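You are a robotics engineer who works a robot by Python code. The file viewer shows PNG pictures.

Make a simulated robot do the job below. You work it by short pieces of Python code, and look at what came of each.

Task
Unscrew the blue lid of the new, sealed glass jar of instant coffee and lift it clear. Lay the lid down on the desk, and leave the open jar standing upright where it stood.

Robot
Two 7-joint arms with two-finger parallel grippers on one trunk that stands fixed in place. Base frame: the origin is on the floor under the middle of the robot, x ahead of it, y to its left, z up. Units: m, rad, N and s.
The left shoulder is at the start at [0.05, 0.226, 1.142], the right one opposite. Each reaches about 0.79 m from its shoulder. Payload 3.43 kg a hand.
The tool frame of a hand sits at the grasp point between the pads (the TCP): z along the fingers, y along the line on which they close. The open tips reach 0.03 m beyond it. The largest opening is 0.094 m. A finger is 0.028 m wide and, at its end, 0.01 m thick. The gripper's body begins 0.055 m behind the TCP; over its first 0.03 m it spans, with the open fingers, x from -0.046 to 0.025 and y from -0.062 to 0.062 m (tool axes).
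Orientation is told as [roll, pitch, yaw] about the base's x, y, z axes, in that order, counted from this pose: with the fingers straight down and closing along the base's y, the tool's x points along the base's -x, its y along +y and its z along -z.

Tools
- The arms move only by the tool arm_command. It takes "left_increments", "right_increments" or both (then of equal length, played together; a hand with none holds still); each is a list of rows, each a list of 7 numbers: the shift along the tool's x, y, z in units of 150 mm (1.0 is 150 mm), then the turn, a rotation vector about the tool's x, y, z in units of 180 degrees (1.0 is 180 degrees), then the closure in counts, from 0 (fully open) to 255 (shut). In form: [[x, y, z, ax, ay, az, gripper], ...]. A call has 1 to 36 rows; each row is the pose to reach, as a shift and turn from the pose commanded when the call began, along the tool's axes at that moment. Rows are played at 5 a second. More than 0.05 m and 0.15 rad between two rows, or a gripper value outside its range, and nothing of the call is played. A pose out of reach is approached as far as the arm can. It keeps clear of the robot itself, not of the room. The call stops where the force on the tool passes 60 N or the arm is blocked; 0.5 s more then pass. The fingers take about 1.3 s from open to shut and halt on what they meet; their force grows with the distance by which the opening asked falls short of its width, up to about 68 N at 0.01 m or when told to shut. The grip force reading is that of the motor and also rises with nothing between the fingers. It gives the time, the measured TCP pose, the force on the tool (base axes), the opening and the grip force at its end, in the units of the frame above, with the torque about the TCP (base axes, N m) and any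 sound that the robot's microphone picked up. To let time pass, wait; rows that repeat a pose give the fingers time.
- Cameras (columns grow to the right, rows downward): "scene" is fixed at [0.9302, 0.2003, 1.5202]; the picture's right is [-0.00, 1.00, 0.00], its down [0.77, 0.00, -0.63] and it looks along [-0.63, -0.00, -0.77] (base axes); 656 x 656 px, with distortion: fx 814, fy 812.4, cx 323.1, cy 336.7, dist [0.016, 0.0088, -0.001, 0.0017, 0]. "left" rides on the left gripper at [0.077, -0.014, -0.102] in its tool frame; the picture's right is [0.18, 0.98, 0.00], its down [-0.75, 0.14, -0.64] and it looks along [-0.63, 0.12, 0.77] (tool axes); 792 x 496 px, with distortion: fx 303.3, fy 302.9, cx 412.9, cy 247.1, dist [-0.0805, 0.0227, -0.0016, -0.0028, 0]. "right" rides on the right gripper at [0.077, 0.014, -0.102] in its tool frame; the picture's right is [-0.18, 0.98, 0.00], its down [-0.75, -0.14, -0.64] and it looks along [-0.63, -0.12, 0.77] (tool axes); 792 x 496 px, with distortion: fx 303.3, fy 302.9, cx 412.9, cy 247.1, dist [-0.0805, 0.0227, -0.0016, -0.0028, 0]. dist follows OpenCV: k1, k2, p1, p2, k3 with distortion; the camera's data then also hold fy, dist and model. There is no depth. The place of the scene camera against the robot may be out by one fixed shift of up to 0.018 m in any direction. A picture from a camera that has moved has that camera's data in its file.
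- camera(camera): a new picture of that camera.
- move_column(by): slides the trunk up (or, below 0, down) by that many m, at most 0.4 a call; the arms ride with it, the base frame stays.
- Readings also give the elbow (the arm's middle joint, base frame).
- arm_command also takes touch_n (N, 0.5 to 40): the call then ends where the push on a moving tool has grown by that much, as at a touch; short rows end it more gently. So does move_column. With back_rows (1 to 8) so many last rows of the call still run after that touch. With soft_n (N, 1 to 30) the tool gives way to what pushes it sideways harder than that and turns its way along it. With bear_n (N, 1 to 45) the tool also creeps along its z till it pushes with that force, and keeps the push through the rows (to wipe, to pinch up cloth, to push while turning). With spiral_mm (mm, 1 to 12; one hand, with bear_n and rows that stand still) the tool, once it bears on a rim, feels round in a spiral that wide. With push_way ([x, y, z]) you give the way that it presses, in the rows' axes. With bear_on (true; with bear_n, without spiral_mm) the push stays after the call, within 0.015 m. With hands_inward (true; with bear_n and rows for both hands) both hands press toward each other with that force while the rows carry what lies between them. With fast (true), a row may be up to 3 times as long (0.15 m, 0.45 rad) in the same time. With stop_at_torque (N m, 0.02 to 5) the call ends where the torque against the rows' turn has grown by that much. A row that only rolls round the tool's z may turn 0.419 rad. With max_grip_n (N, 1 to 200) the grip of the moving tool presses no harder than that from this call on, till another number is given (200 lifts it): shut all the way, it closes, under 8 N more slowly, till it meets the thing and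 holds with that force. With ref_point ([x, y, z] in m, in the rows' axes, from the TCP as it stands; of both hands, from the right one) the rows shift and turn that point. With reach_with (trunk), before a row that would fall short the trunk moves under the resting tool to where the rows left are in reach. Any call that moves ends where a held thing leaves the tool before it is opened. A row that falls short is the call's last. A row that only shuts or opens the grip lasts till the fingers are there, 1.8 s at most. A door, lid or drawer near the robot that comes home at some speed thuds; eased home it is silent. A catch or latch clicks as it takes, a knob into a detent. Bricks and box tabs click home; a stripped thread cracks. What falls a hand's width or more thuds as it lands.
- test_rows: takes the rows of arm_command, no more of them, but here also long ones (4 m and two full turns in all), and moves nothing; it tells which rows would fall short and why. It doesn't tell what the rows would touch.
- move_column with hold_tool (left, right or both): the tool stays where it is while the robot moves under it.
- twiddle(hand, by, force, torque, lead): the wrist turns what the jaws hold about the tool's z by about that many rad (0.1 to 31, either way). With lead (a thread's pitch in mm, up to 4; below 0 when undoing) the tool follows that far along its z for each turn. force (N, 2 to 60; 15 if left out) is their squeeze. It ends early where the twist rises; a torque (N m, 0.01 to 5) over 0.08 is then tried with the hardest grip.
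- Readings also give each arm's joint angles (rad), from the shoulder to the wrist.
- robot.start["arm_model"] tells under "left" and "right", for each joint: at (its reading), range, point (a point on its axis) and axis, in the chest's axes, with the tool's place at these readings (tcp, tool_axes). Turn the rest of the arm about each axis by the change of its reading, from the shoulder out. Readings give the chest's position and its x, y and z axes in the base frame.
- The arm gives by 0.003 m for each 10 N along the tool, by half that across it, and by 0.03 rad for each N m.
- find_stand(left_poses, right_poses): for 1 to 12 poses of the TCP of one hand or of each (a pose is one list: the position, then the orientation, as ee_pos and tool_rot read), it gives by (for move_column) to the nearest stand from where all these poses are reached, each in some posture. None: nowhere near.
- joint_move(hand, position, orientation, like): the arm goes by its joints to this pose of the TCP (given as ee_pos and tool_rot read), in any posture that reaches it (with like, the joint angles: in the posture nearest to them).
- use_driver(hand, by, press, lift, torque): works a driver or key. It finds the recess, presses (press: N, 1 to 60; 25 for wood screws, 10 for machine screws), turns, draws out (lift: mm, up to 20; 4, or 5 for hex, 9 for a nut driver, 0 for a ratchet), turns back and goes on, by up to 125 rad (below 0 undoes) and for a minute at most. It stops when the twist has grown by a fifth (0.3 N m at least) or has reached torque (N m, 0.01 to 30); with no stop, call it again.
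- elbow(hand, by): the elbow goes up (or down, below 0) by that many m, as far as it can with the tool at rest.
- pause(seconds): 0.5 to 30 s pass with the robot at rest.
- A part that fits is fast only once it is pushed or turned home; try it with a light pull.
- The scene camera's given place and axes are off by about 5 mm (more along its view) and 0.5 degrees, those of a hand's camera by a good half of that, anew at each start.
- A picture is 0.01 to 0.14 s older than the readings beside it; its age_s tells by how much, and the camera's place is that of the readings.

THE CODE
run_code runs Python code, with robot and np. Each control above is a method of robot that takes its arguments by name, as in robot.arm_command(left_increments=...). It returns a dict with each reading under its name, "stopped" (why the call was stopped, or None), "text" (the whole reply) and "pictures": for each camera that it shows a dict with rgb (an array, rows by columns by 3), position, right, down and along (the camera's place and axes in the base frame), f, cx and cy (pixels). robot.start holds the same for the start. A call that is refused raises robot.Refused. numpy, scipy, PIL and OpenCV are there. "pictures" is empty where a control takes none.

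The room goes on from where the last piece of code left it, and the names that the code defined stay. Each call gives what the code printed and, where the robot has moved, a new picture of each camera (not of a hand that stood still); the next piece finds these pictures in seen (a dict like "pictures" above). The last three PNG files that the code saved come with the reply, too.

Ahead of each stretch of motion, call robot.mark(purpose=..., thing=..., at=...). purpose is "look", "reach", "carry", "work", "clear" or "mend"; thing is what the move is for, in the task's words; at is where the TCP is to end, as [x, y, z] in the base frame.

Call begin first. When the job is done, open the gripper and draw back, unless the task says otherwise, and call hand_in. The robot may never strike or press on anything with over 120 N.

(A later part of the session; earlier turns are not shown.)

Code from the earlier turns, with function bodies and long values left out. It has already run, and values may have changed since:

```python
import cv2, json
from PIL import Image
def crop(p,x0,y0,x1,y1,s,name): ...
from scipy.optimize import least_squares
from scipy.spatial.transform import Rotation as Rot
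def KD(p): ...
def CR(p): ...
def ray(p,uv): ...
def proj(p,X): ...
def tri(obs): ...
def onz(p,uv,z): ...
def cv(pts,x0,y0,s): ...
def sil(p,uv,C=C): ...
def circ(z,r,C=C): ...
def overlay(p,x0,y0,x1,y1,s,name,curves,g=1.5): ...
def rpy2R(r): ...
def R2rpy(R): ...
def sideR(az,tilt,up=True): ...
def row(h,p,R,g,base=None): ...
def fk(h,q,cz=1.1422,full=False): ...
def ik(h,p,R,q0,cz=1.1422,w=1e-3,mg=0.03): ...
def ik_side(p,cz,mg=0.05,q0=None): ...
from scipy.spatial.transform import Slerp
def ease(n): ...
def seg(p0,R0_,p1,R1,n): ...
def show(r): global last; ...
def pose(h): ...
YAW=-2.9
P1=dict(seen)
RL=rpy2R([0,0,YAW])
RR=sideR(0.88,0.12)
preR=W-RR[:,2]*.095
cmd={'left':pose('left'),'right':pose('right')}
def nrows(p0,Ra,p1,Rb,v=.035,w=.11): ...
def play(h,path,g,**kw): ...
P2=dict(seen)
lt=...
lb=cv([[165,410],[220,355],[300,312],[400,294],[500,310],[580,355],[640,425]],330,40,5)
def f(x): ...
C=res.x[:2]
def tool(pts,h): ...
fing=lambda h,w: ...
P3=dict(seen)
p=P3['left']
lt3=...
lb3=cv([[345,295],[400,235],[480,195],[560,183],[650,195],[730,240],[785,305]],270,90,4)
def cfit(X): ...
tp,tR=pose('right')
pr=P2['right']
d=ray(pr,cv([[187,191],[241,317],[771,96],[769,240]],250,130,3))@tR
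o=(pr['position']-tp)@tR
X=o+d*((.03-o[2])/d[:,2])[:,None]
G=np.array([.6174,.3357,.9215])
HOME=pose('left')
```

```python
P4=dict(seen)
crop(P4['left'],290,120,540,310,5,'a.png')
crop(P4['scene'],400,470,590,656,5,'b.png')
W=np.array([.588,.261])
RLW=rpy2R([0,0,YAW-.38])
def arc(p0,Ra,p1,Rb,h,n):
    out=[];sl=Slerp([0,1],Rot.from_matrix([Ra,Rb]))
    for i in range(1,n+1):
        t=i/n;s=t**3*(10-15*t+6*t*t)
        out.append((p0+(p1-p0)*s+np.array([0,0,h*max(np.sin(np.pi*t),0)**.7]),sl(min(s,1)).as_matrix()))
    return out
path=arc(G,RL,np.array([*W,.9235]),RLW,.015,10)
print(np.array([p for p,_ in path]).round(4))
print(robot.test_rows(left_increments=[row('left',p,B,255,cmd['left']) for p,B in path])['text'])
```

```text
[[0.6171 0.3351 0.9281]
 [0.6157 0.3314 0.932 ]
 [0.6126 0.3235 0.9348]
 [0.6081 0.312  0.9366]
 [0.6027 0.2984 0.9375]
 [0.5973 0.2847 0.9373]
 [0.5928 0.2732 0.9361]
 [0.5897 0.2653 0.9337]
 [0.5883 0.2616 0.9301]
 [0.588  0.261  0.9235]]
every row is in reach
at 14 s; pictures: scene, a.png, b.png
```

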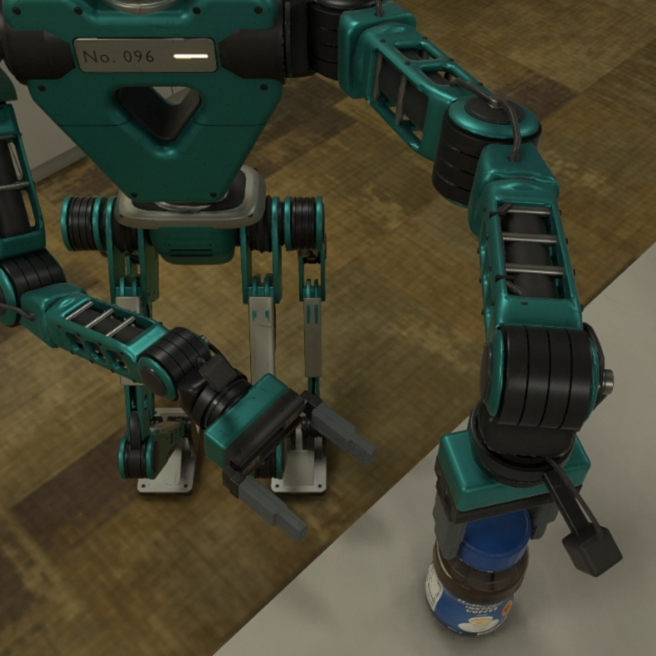

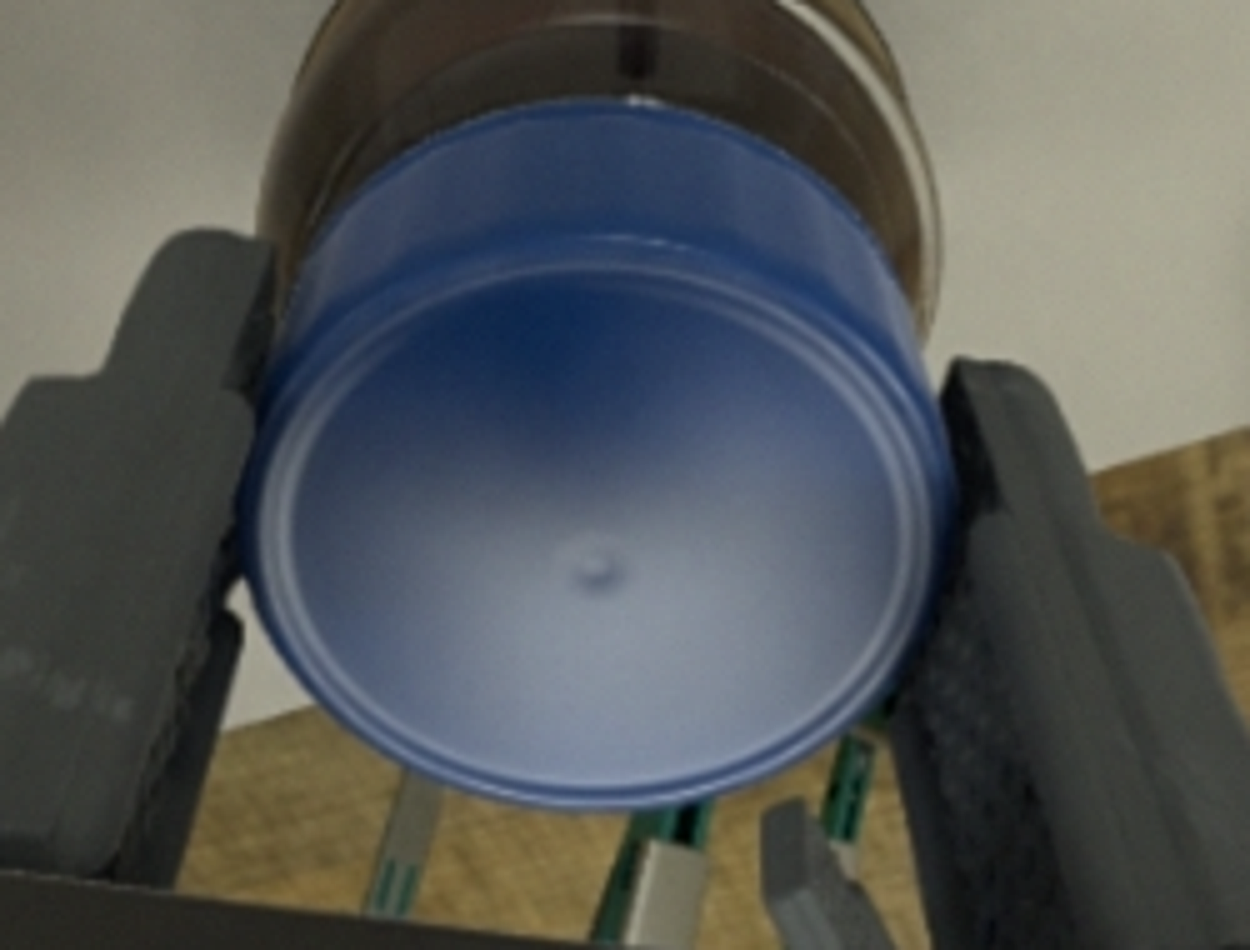

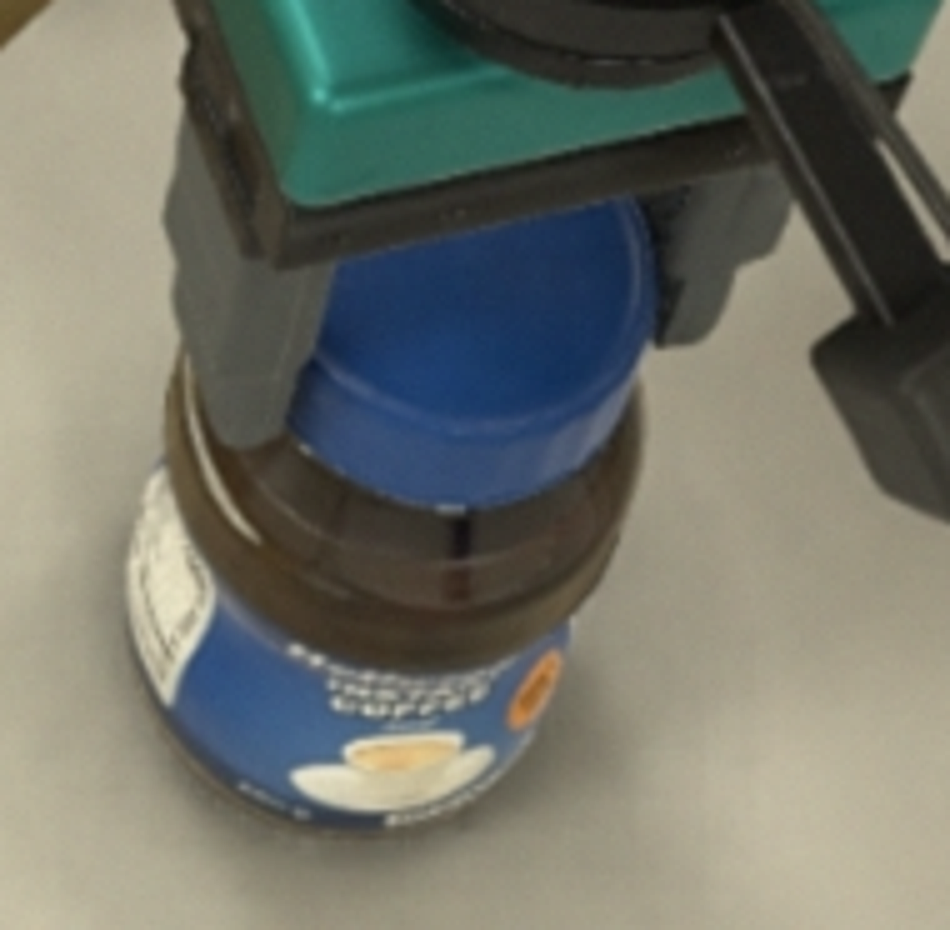

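```python
robot.mark(purpose='carry',thing='closed coffee jar, into reach of the other hand',at=[*map(float,W),.9215])
path=arc(G,RL,np.array([*W,.9245]),RLW,.015,10)+[(np.array([*W,.9215]),RLW)]
r=play('left',path,255)
pr=robot.camera(camera='right')['pictures']['right']
tp,tR=pose('left')
overlay(pr,230,0,600,330,3,'a.png',[circ(.889,.032,tp),circ(.85,.04,tp),circ(.812,.0355,tp),circ(.775,.04,tp),circ(.75,.035,tp)],1.6)
```

```text
clock: 16.1
left_ee_pos: [0.5896, 0.2645, 0.9396]
left_tool_rot: [0.001, -0.004, 3.028]
left_wrist_force: [0.5, 0.6, -0.4]
left_wrist_torque: [0.0, 0.01, -0.02]
left_width: 0.0001
left_grip_force: 0.1
left_joint angles: [1.712, 0.515, -1.412, 0.911, 1.531, -1.829, -2.854]
left_elbow: [0.3202, 0.3605, 1.0574]
right_ee_pos: [0.5247, 0.1899, 0.8247]
right_tool_rot: [0.027, 1.451, -2.229]
right_wrist_force: [-0.1, 0.3, 1.2]
right_wrist_torque: [0.01, -0.01, -0.01]
right_width: 0.0939
right_grip_force: 0.1
right_joint angles: [0.585, -0.112, -0.848, 1.436, -2.841, 0.447, 0.073]
right_elbow: [0.2278, -0.1766, 0.7736]
left joints allow a turn about the tool's z of: [0.0, -5.76]
trunk travel left (down, up): [-0.042, 0.225]
chest position: [-0.0, -0.0007, 1.0146]
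chest axes: [[1.0, 0.0, 0.0003], [0.0, 1.0, 0.0005], [-0.0003, -0.0005, 1.0]]
stopped in row 9 (left hand): the held thing left the tool; the commanded pose is now the measured one
at 17 s; pictures: scene, left, a.png
```

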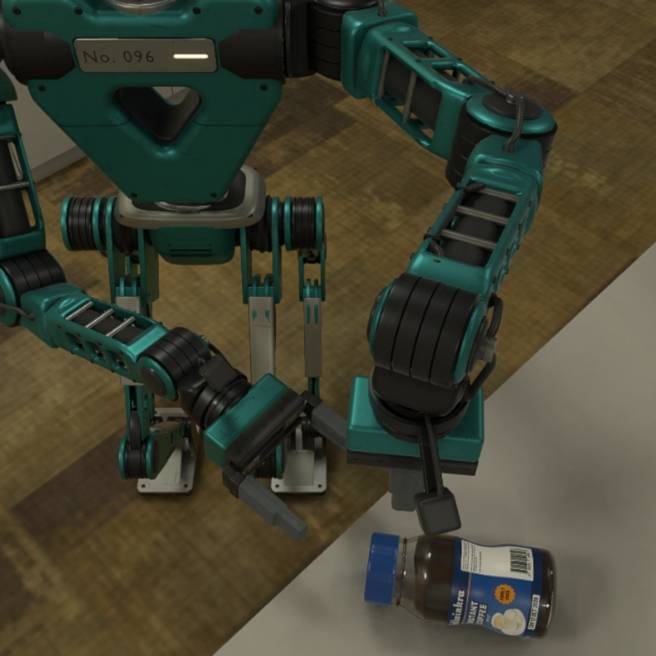

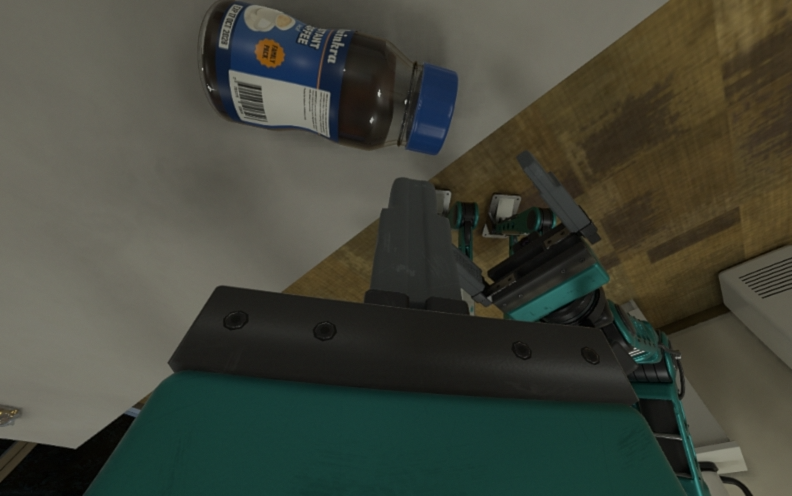

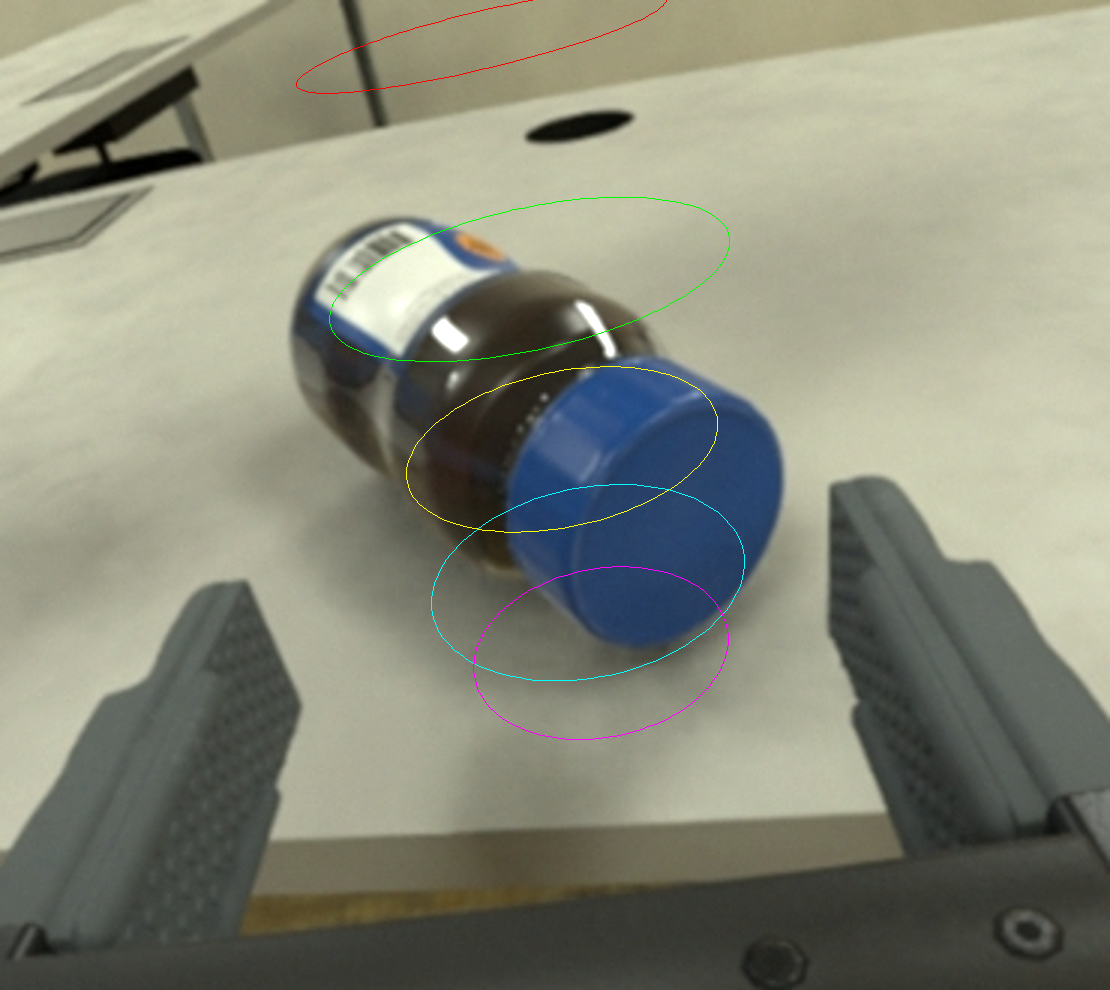

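```python
P5=dict(seen)
rr={c:robot.camera(camera=c) for c in ('scene','left','right')}
P6={c:rr[c]['pictures'][c] for c in rr}
print(rr['right']['text'])
for c in ('scene','left'):
    d=np.abs(cv2.GaussianBlur(P6[c]['rgb'],(0,0),1.5).astype(float)-cv2.GaussianBlur(P5[c]['rgb'],(0,0),1.5)).max();print(c,d)
crop(P6['scene'],340,450,580,656,5,'a.png')
crop(P6['left'],180,0,500,230,4,'b.png')
crop(P6['right'],300,50,520,240,5,'c.png')
X=onz(P4['left'],cv([[273,243],[953,358]],290,120,5),HOME[0][2]-.03);print(((X-HOME[0])@HOME[1]).round(4))
```

```text
taken
scene 17.0
left 6.0
[[ 0.0092 -0.0344  0.0301]
 [ 0.0093  0.0326  0.03  ]]
at 17 s; pictures: a.png, b.png, c.png
```

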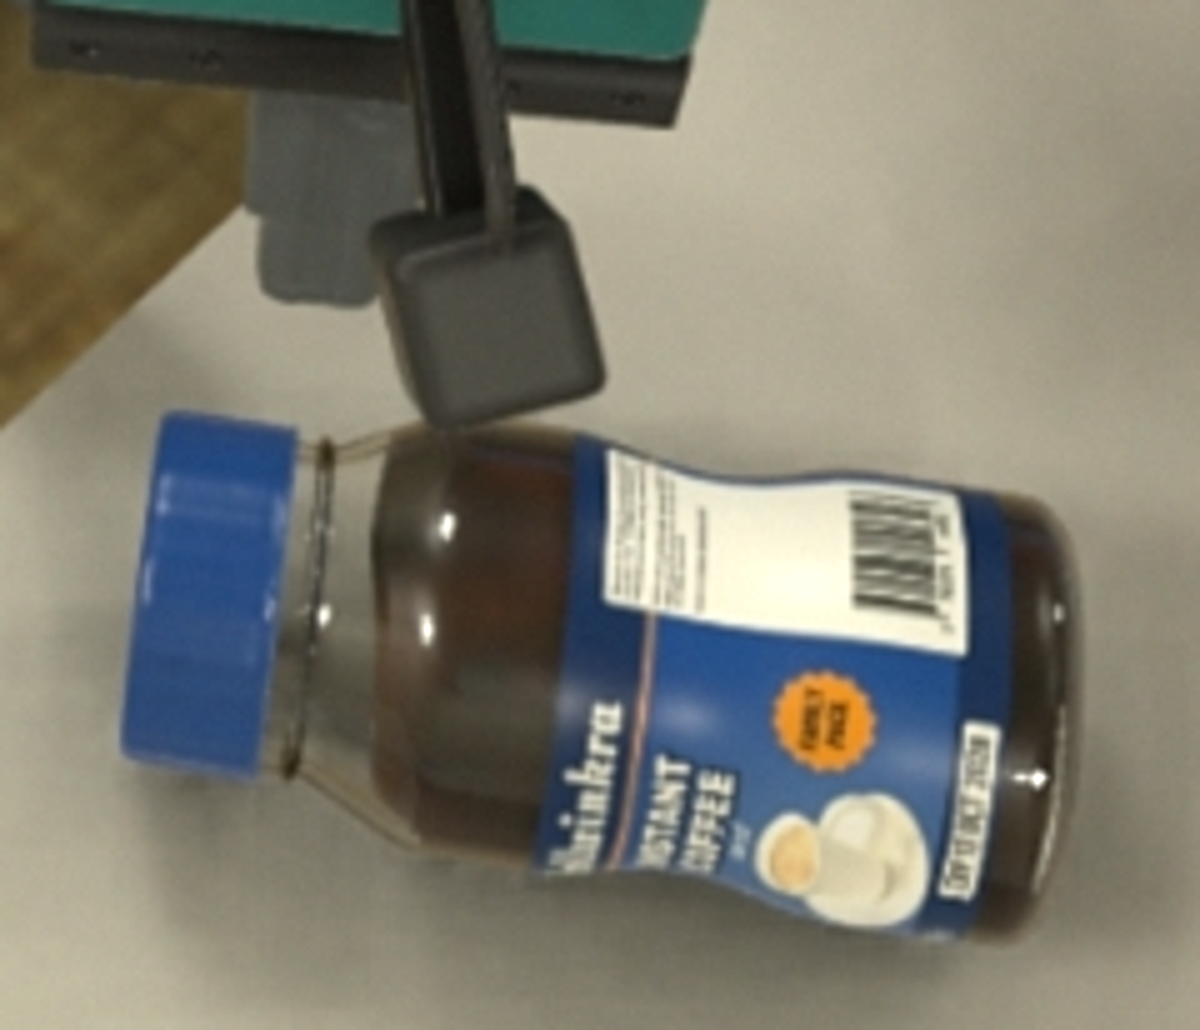

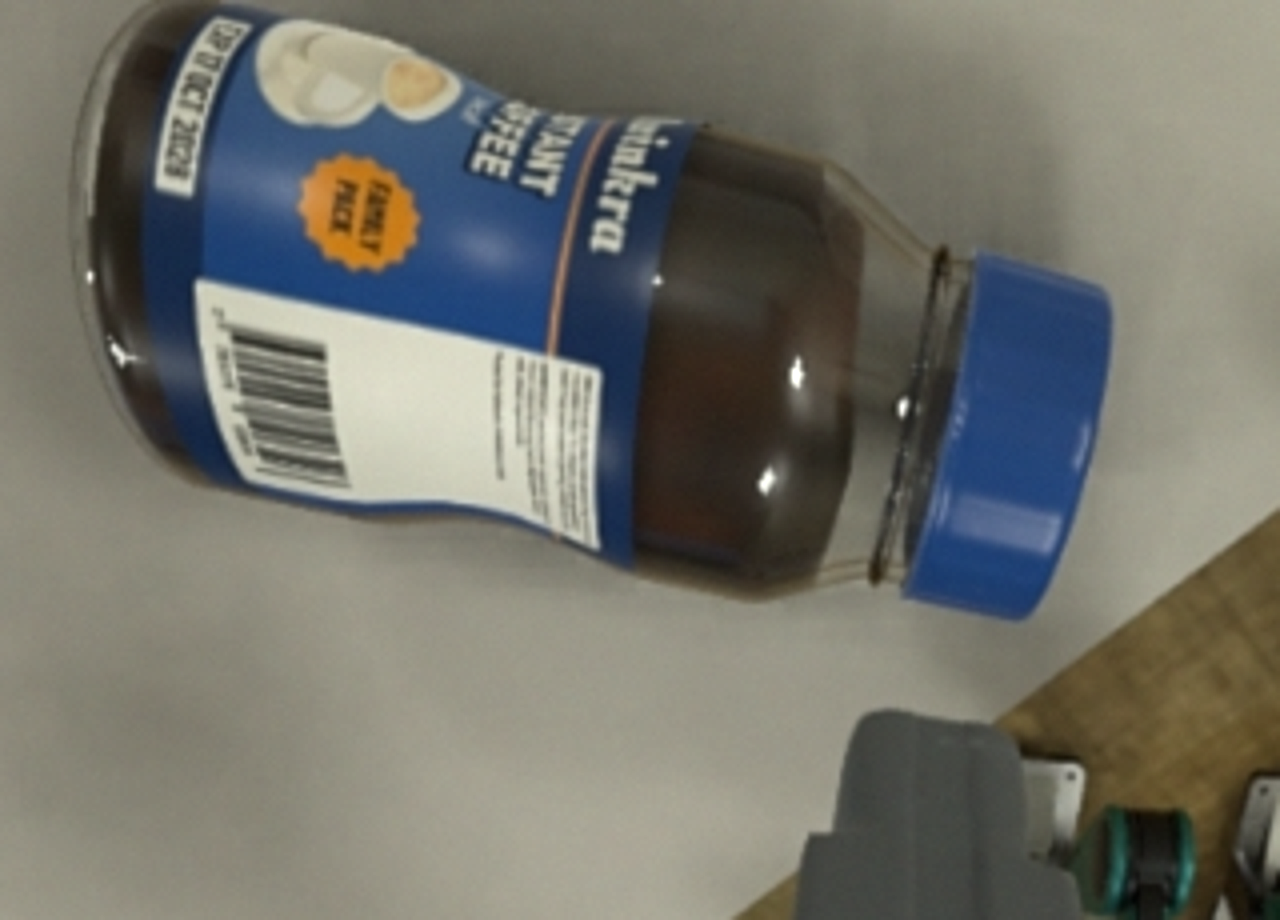

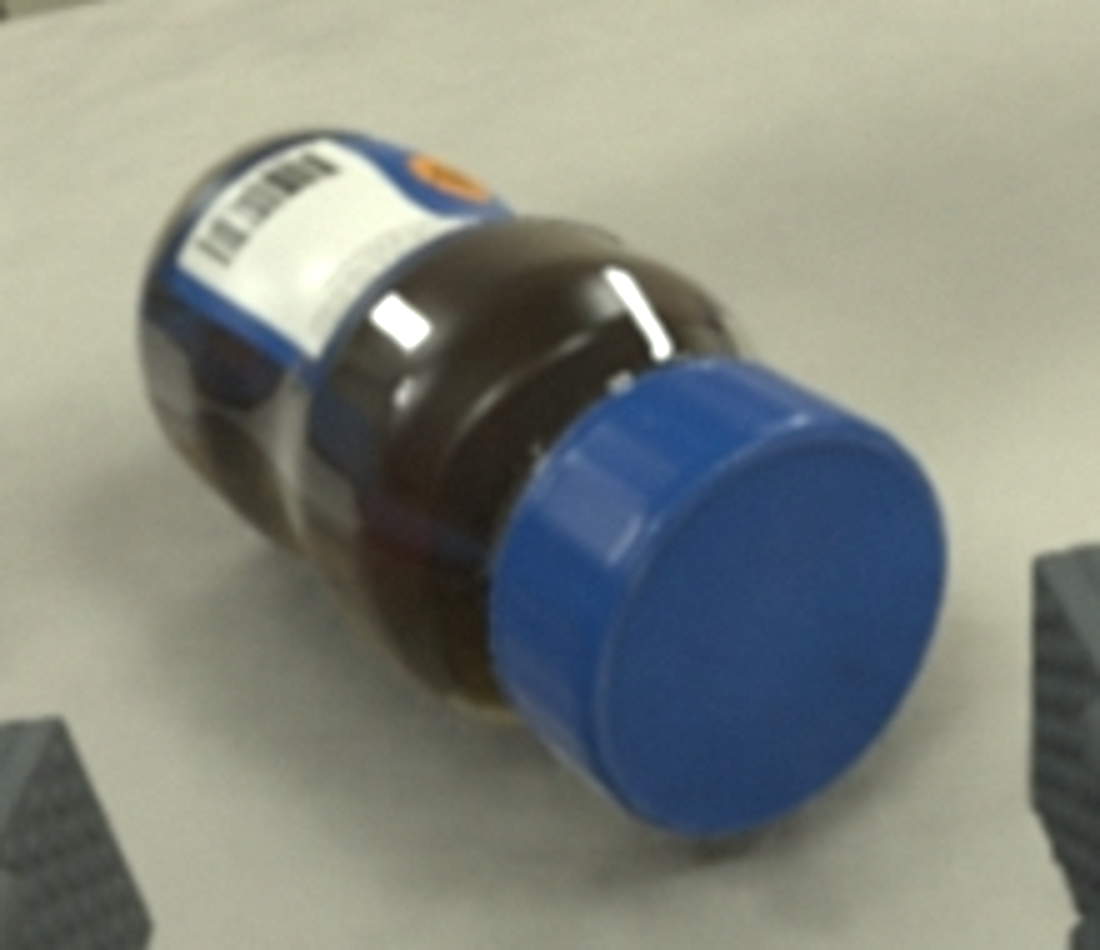

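```python
def fixL(p,tR):
    q=dict(p);q['position']=p['position']+tR@np.array([.0007,.0006,.0054]);return q
def fixR(p,tR):
    q=dict(p);q['position']=p['position']+tR@np.array([.0017,.0003,0]);return q
pl=fixL(P6['left'],pose('left')[1]);pr=fixR(P6['right'],pose('right')[1]);ps=P6['scene']
feat={'orange':([824,721],[360,212],[447,176]),'corner':([967,656],[196,279],[330,140]),'corner2':([604,604],[603,371],[465,218])}
for k,(a,b,c) in feat.items():
    X,e=tri([(pl,cv(b,180,0,4)),(pr,cv(c,300,50,5))]);print(k,X.round(4),np.round(e,4),(onz(ps,cv(a,340,450,5),X[2])[0]-X).round(4))
def pair(p,a,b,o,z):
    d=ray(p,cv([a,b],*o));m=d.sum(0);m/=np.linalg.norm(m);t=(z-p['position'][2])/m[2]
    return (p['position']+t*m).round(4),round(t*np.linalg.norm(d[0]-d[1]),4)
for z in (.785,.79):
  print('z',z)
  for n,a,b in (('lidtop',[1108,288],[1025,620]),('lidbot',[978,253],[903,595]),('bulge',[790,146],[720,594]),('waist',[555,112],[490,520]),('low',[300,17],[275,503])):
    print('L',n,pair(pl,a,b,(180,0,4),z))
for n,a,b in (('lidtop',[165,408],[123,757]),('lidbot',[298,427],[256,780]),('bulge',[520,421],[470,861]),('waist',[720,475],[672,872]),('low',[950,486],[897,930]),('base',[1075,520],[1030,925])):
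    print('S',n,pair(ps,a,b,(340,450,5),.788))
print('lid top centre, right cam',[onz(pr,cv([768,625],300,50,5),z).round(4) for z in (.785,.79)])
```

```text
orange [0.6409 0.358  0.8233] [0. 0.] [0.0088 0.0002 0.    ]
corner [0.6321 0.3819 0.8301] [0.0007 0.0007] [0.0084 0.0015 0.    ]
corner2 [0.6205 0.3224 0.8287] [0.0011 0.0011] [ 0.0102 -0.0013  0.    ]
z 0.785
L lidtop (array([0.6006, 0.2417, 0.785 ]), np.float64(0.0632))
L lidbot (array([0.6042, 0.2671, 0.785 ]), np.float64(0.0637))
L bulge (array([0.6106, 0.3034, 0.785 ]), np.float64(0.08))
L waist (array([0.6179, 0.3469, 0.785 ]), np.float64(0.0716))
L low (array([0.6242, 0.3895, 0.785 ]), np.float64(0.0813))
z 0.79
L lidtop (array([0.6021, 0.2424, 0.79  ]), np.float64(0.062))
L lidbot (array([0.6056, 0.2672, 0.79  ]), np.float64(0.0625))
L bulge (array([0.6118, 0.3028, 0.79  ]), np.float64(0.0784))
L waist (array([0.6189, 0.3454, 0.79  ]), np.float64(0.0702))
L low (array([0.6252, 0.3871, 0.79  ]), np.float64(0.0797))
S lidtop (array([0.6089, 0.2419, 0.788 ]), np.float64(0.0641))
S lidbot (array([0.613 , 0.2668, 0.788 ]), np.float64(0.0645))
S bulge (array([0.6199, 0.3071, 0.788 ]), np.float64(0.0798))
S waist (array([0.6261, 0.3439, 0.788 ]), np.float64(0.0717))
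S low (array([0.6323, 0.385 , 0.788 ]), np.float64(0.0797))
S base (array([0.635 , 0.4083, 0.788 ]), np.float64(0.0725))
lid top centre, right cam [array([[0.6091, 0.2514, 0.785 ]]), array([[0.6041, 0.246 , 0.79  ]])]
at 17 s; pictures: none, as the robot has not moved
```

```python
def rows_for(h,path,g):
    gs=g if hasattr(g,'__len__') else [g]*len(path)
    out=[];prev=np.zeros(3)
    for (p,B),gg in zip(path,gs):
        rw=row(h,p,B,gg,cmd[h]);v=np.array(rw[3:6]);n=np.linalg.norm(v)
        if n>1e-6:
            c=[v*(1+2*k/n) for k in (-1,0,1)];v=min(c,key=lambda x:np.linalg.norm(x-prev))
        prev=v;rw[3:6]=map(float,v);out.append(rw)
    return out
def go(test=False,L=None,Rr=None,**kw):
    a={}
    if L: a['left_increments']=rows_for('left',*L)
    if Rr: a['right_increments']=rows_for('right',*Rr)
    t=robot.test_rows(**a)['text']
    if test or 'every row is in reach' not in t:
        print('TEST:',t);return None
    r=robot.arm_command(**a,**kw);show(r)
    for h,x in (('left',L),('right',Rr)):
        if x: cmd[h]=x[0][-1] if r['stopped'] is None else pose(h)
    return r
ax=np.array([-.159,-.987,0]);ax/=np.linalg.norm(ax);TI=.26;Z=np.array([0,0,1.])
zt=-ax*np.sin(TI)-Z*np.cos(TI);xt=ax*np.cos(TI)-Z*np.sin(TI)
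RG=np.c_[xt,np.cross(zt,xt),zt]
WA=np.array([.618,.344,.789])
GP=WA-zt*.002
preG=WA-zt*.085
p0,Ra=cmd['left'];y0=R2rpy(Ra)[2]-2*np.pi;y1=np.arctan2(.987,.159)
n=17;path=[]
for s in ease(n):
    path.append((p0+(preG-p0)*[s,s,s**2],rpy2R([0,0,y0+(y1-y0)*s])@Rot.from_rotvec([0,-TI*s**3,0]).as_matrix()))
print(np.abs(path[-1][1]-RG).max(),y1-y0)
assert np.abs(path[-1][1]-RG).max()<1e-3
backR=preR-RR[:,2]*.045
pr_=seg(*cmd['right'],backR,RR,6);pr_+=[pr_[-1]]*(n-6)
robot.mark(purpose='mend',thing='toppled coffee jar (take it by the waist to stand it up)',at=GP.tolist())
r=go(L=(path,0),Rr=(pr_,0),fast=True)
```

```text
1.1102230246251565e-16 4.666259642312407
clock: 20.4
left_ee_pos: [0.6148, 0.3256, 0.8697]
left_tool_rot: [0.001, -0.27, 1.415]
left_wrist_force: [0.2, -0.2, 0.0]
left_wrist_torque: [0.03, 0.01, 0.01]
left_width: 0.094
left_grip_force: 0.1
left_joint angles: [1.578, 0.503, -1.424, 0.85, 1.208, -1.733, 1.719]
left_elbow: [0.324, 0.355, 1.0204]
right_ee_pos: [0.4966, 0.156, 0.8307]
right_tool_rot: [0.027, 1.451, -2.231]
right_wrist_force: [0.3, 0.4, -0.2]
right_wrist_torque: [-0.01, 0.03, 0.02]
right_width: 0.0939
right_grip_force: 0.0
right_joint angles: [0.464, -0.037, -0.798, 1.653, -2.82, 0.541, 0.007]
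right_elbow: [0.1983, -0.199, 0.7509]
left joints allow a turn about the tool's z of: [4.712, -1.222]
right joints allow a turn about the tool's z of: [0.349, -3.142]
trunk travel left (down, up): [-0.042, 0.225]
chest position: [0.001, 0.001, 1.0161]
chest axes: [[1.0, 0.0, 0.0], [0.0, 1.0, 0.0], [0.0, 0.0, 1.0]]
at 20 s; pictures: scene, right, left
```

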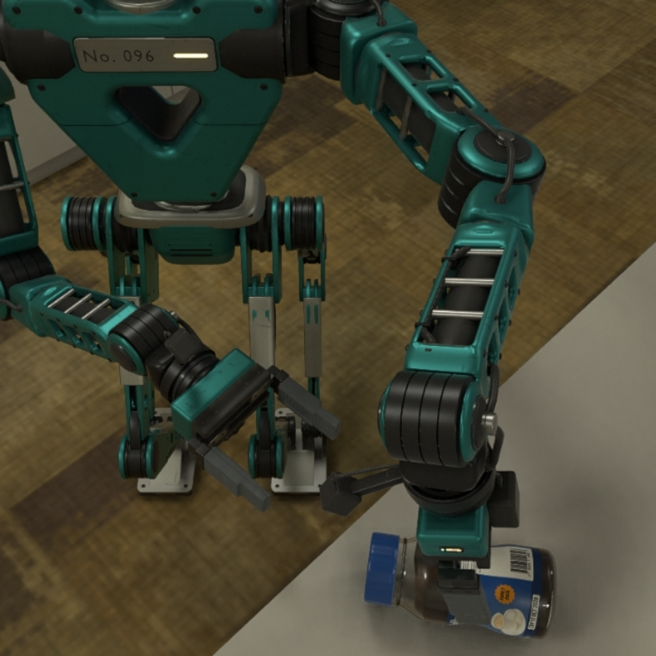

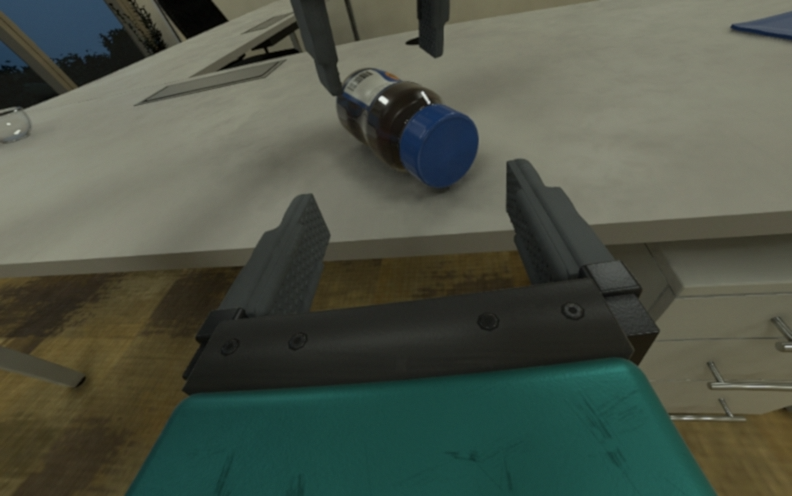

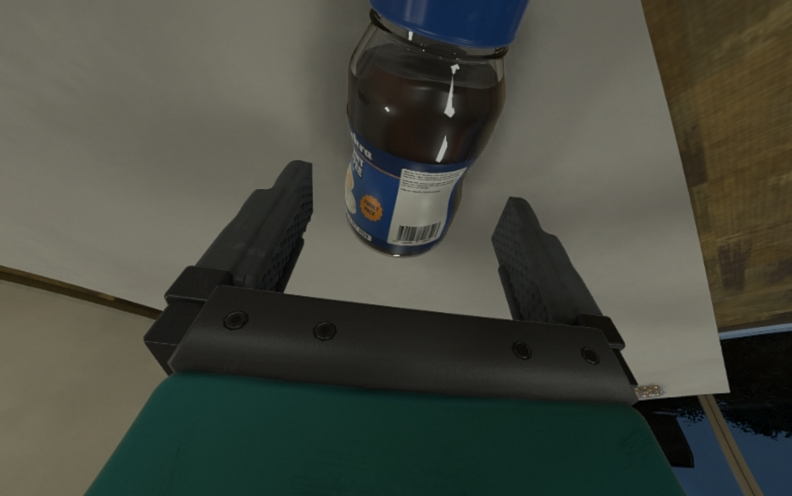

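```python
def ring(c,a,r):
    a=a/np.linalg.norm(a);e1=np.cross(a,[.3,.1,.9]);e1/=np.linalg.norm(e1);e2=np.cross(a,e1)
    t=np.linspace(0,2*np.pi,120)[:,None];return c+r*(np.cos(t)*e1+np.sin(t)*e2)
PROF=[(.102,.032),(.0785,.032),(.04,.04),(0,.0355),(-.04,.04),(-.06,.037)]
def jar(c,a): return [ring(c+a*s,a,r) for s,r in PROF]
overlay(fixL(seen['left'],pose('left')[1]),280,0,570,290,3,'a.png',jar(WA,ax),1.7)
overlay(fixR(seen['right'],pose('right')[1]),280,0,520,220,4,'b.png',jar(WA,ax),1.7)
```

```text
at 20 s; pictures: a.png, b.png
```

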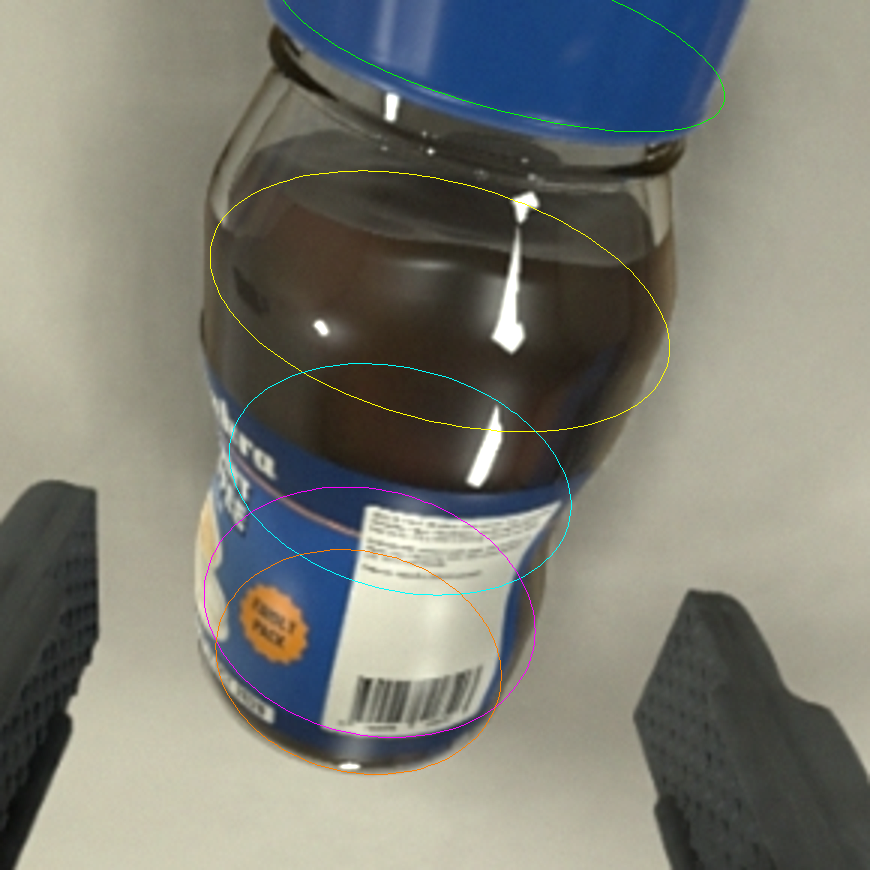

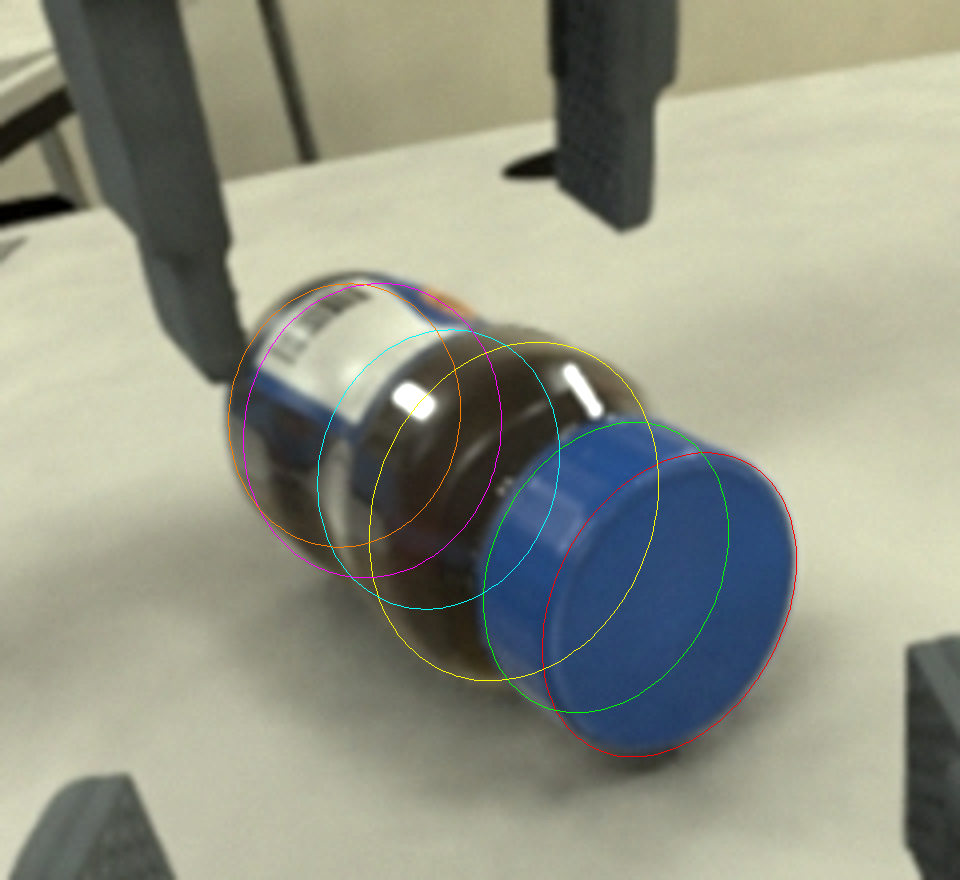

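```python
WA=np.array([.619,.3445,.7905]);GP=WA-zt*.001
robot.mark(purpose='mend',thing='toppled coffee jar (take it by the waist to stand it up)',at=GP.tolist())
r=go(L=(seg(*cmd['left'],GP,RG,8),0))
if r and r['stopped'] is None and np.linalg.norm(r['left_wrist_force'])<4:
    r=go(L=([cmd['left']],255),max_grip_n=40)
```

```text
clock: 22.3
left_ee_pos: [0.6187, 0.3473, 0.7905]
left_tool_rot: [0.002, -0.269, 1.412]
left_wrist_force: [0.7, 0.3, -0.2]
left_wrist_torque: [0.02, -0.02, 0.04]
left_width: 0.094
left_grip_force: 0.0
left_joint angles: [1.464, 0.508, -1.477, 0.777, 1.208, -1.566, 1.684]
left_elbow: [0.3234, 0.3559, 0.9868]
right_ee_pos: [0.4967, 0.1559, 0.8309]
right_tool_rot: [0.027, 1.451, -2.229]
right_wrist_force: [0.3, 0.0, 0.1]
right_wrist_torque: [-0.01, -0.02, 0.0]
right_width: 0.0939
right_grip_force: 0.1
right_joint angles: [0.466, -0.037, -0.796, 1.655, -2.822, 0.545, 0.009]
right_elbow: [0.1998, -0.2005, 0.7491]
left joints allow a turn about the tool's z of: [4.712, -1.396]
trunk travel left (down, up): [-0.042, 0.225]
chest position: [-0.0007, -0.0004, 1.0131]
chest axes: [[1.0, 0.0, 0.0], [0.0, 1.0, 0.0], [0.0, 0.0, 1.0]]
clock: 23.5
left_ee_pos: [0.6186, 0.3473, 0.7905]
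left_tool_rot: [0.002, -0.27, 1.412]
left_wrist_force: [-0.4, 0.2, -0.1]
left_mean force: [0.02, 0.13, 0.28]
left_wrist_torque: [0.03, -0.06, 0.01]
left_width: 0.0779
left_grip_force: 38.4
left_joint angles: [1.464, 0.508, -1.477, 0.778, 1.208, -1.566, 1.686]
left_elbow: [0.3234, 0.3559, 0.9868]
right_ee_pos: [0.4967, 0.156, 0.8308]
right_tool_rot: [0.027, 1.451, -2.229]
right_wrist_force: [0.3, 0.2, 0.6]
right_mean force: [0.02, 0.34, 0.0]
right_wrist_torque: [0.01, 0.03, 0.01]
right_width: 0.0939
right_grip_force: 0.0
right_joint angles: [0.466, -0.037, -0.798, 1.655, -2.82, 0.545, 0.009]
right_elbow: [0.1998, -0.2005, 0.7491]
left joints allow a turn about the tool's z of: [4.712, -1.396]
trunk travel left (down, up): [-0.042, 0.225]
chest position: [-0.0007, -0.0004, 1.0131]
chest axes: [[1.0, 0.0, 0.0], [0.0, 1.0, 0.0], [0.0, 0.0, 1.0]]
at 24 s; pictures: scene, left
```

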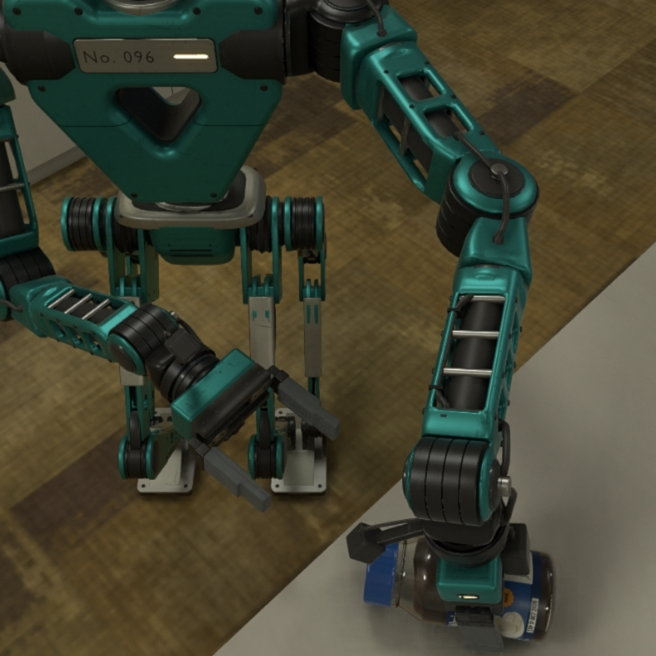

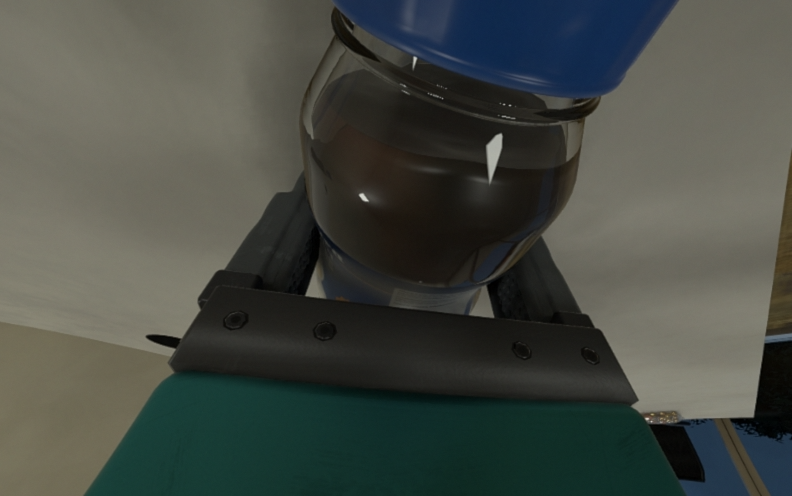

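```python
P7=dict(seen);GRASP=pose('left')
robot.mark(purpose='mend',thing='toppled coffee jar (lift and stand it up)',at=[*map(float,W),.812])
r=go(L=(seg(*cmd['left'],GP+[0,0,.015],RG,4),255))
pc=robot.camera(camera='left')['pictures']['left']
Image.fromarray(np.clip(np.abs(pc['rgb'].astype(int)-P7['left']['rgb'])*4,0,255).astype(np.uint8)).save('a.png')
crop(robot.camera(camera='right')['pictures']['right'],280,0,520,220,4,'b.png')
```

```text
clock: 24.6
left_ee_pos: [0.6197, 0.3477, 0.8054]
left_tool_rot: [0.001, -0.272, 1.412]
left_wrist_force: [-0.8, -1.3, -6.1]
left_wrist_torque: [0.05, -0.06, -0.01]
left_width: 0.0779
left_grip_force: 38.2
left_joint angles: [1.487, 0.513, -1.468, 0.791, 1.206, -1.595, 1.684]
left_elbow: [0.327, 0.3582, 0.9932]
right_ee_pos: [0.497, 0.1561, 0.8306]
right_tool_rot: [0.027, 1.451, -2.229]
right_wrist_force: [0.0, 0.0, 0.7]
right_wrist_torque: [-0.01, 0.04, -0.02]
right_width: 0.0939
right_grip_force: 0.1
right_joint angles: [0.466, -0.037, -0.798, 1.655, -2.82, 0.545, 0.009]
right_elbow: [0.1998, -0.2005, 0.7491]
left joints allow a turn about the tool's z of: [4.712, -1.396]
trunk travel left (down, up): [-0.042, 0.225]
chest position: [-0.0003, -0.0002, 1.0131]
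chest axes: [[1.0, 0.0, -0.0005], [0.0, 1.0, -0.0003], [0.0005, 0.0003, 1.0]]
at 25 s; pictures: scene, left, a.png, b.png
```

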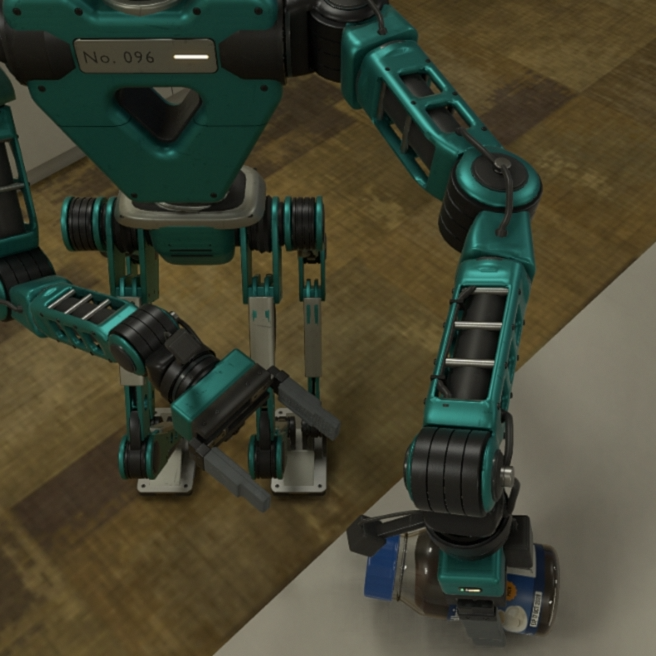

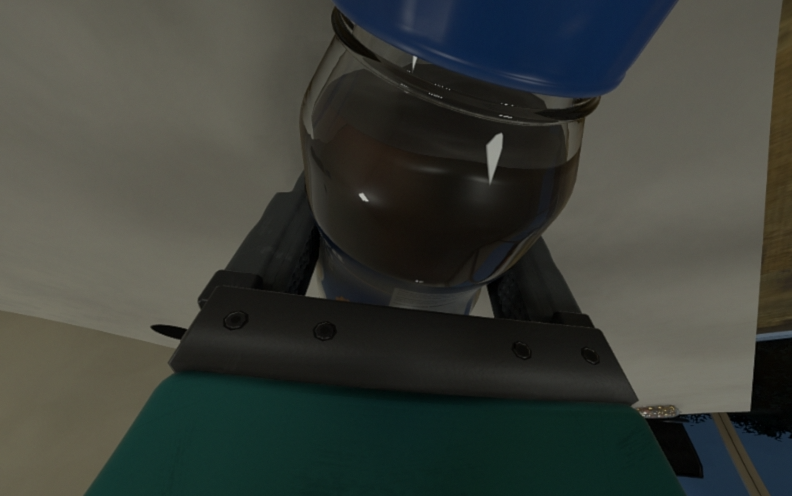

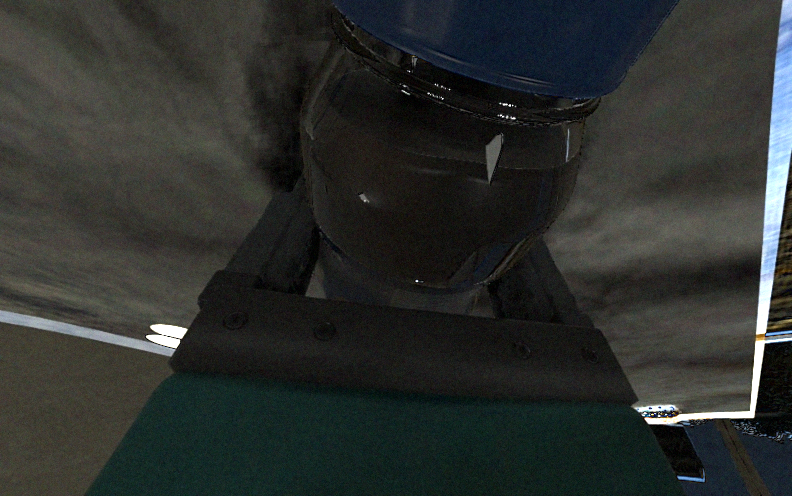

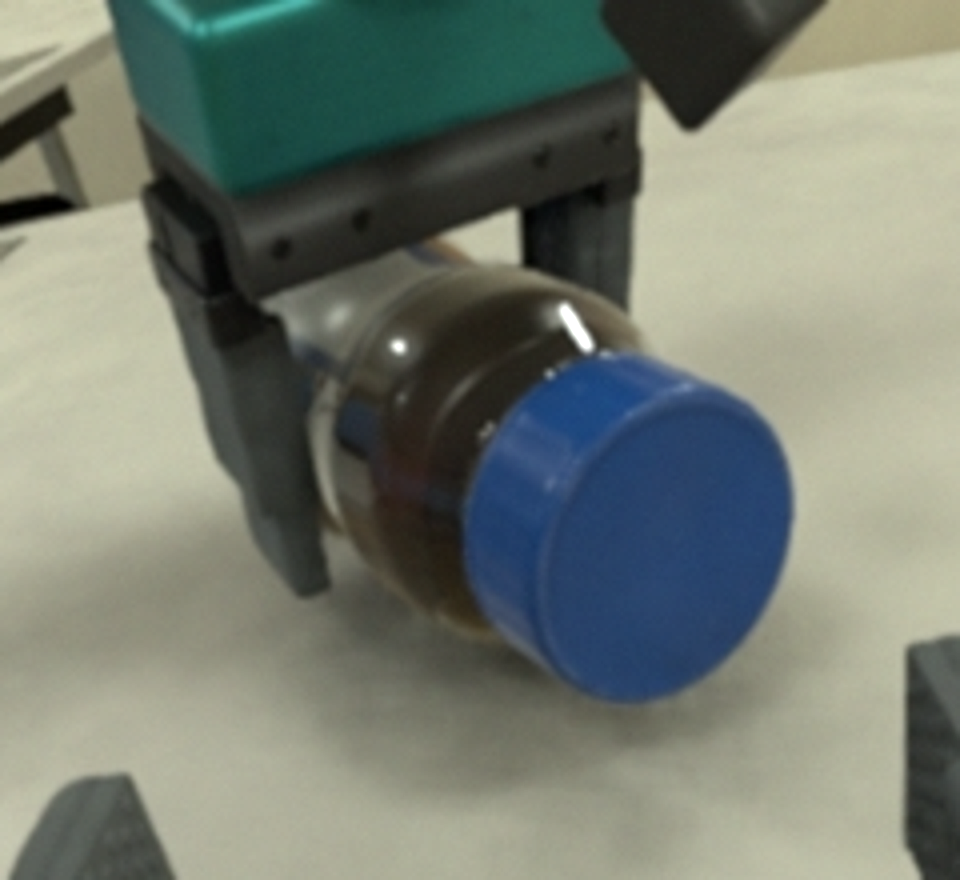

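```python
a_t=GRASP[1].T@ax;w_t=GRASP[1].T@(WA-GRASP[0]);print(a_t,w_t)
RU=sideR(-1.25,.27)
v=RU@a_t;RU=Rot.from_rotvec(np.cross(v,Z)).as_matrix()@RU;print(RU@a_t)
p0,Ra=cmd['left'];p1=np.array([*W,.825]);n=18
sl=Slerp([0,1],Rot.from_matrix([Ra,RU]));path=[]
for i,s in enumerate(ease(n)):
    t=(i+1)/n
    p=p0+(p1-p0)*s;p[2]+=.028*max(np.sin(np.pi*t),0)
    path.append((p,sl(min(s,1)).as_matrix()))
print([round(ring(p+B@(w_t-a_t*.064),B@a_t,.04)[:,2].min(),3) for p,B in path])
r=go(L=(path,255))
if r:
    tp,tR=pose('left')
    overlay(fixR(robot.camera(camera='right')['pictures']['right'],pose('right')[1]),200,0,520,240,4,'b.png',jar(tp+tR@w_t,tR@a_t),1.7)
```

```text
[ 0.96377048  0.00145913 -0.26672894] [ 0.00260365 -0.00083629 -0.00072225]
[-4.91088439e-10 -1.64035015e-10  1.00000000e+00]
[np.float64(0.769), np.float64(0.771), np.float64(0.773), np.float64(0.773), np.float64(0.774), np.float64(0.773), np.float64(0.773), np.float64(0.773), np.float64(0.772), np.float64(0.772), np.float64(0.772), np.float64(0.771), np.float64(0.771), np.float64(0.771), np.float64(0.77), np.float64(0.769), np.float64(0.767), np.float64(0.764)]
clock: 29.2
left_ee_pos: [0.5879, 0.264, 0.8237]
left_tool_rot: [0.005, 1.298, 1.899]
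left_wrist_force: [0.2, -0.4, -5.1]
left_wrist_torque: [0.03, -0.02, 0.0]
left_width: 0.0779
left_grip_force: 38.2
left_joint angles: [0.878, 0.759, -0.684, 1.004, 2.248, -1.25, 1.688]
left_elbow: [0.2371, 0.4257, 0.8829]
right_ee_pos: [0.4969, 0.1561, 0.8305]
right_tool_rot: [0.026, 1.45, -2.23]
right_wrist_force: [0.5, 0.6, -0.4]
right_wrist_torque: [0.04, -0.01, -0.04]
right_width: 0.0939
right_grip_force: 0.1
right_joint angles: [0.464, -0.037, -0.798, 1.653, -2.82, 0.541, 0.007]
right_elbow: [0.1978, -0.2006, 0.7486]
left joints allow a turn about the tool's z of: [4.712, -1.396]
trunk travel left (down, up): [-0.042, 0.225]
chest position: [0.0007, -0.0001, 1.015]
chest axes: [[1.0, 0.0, -0.0005], [0.0, 1.0, -0.0002], [0.0005, 0.0002, 1.0]]
at 29 s; pictures: scene, left, b.png
```

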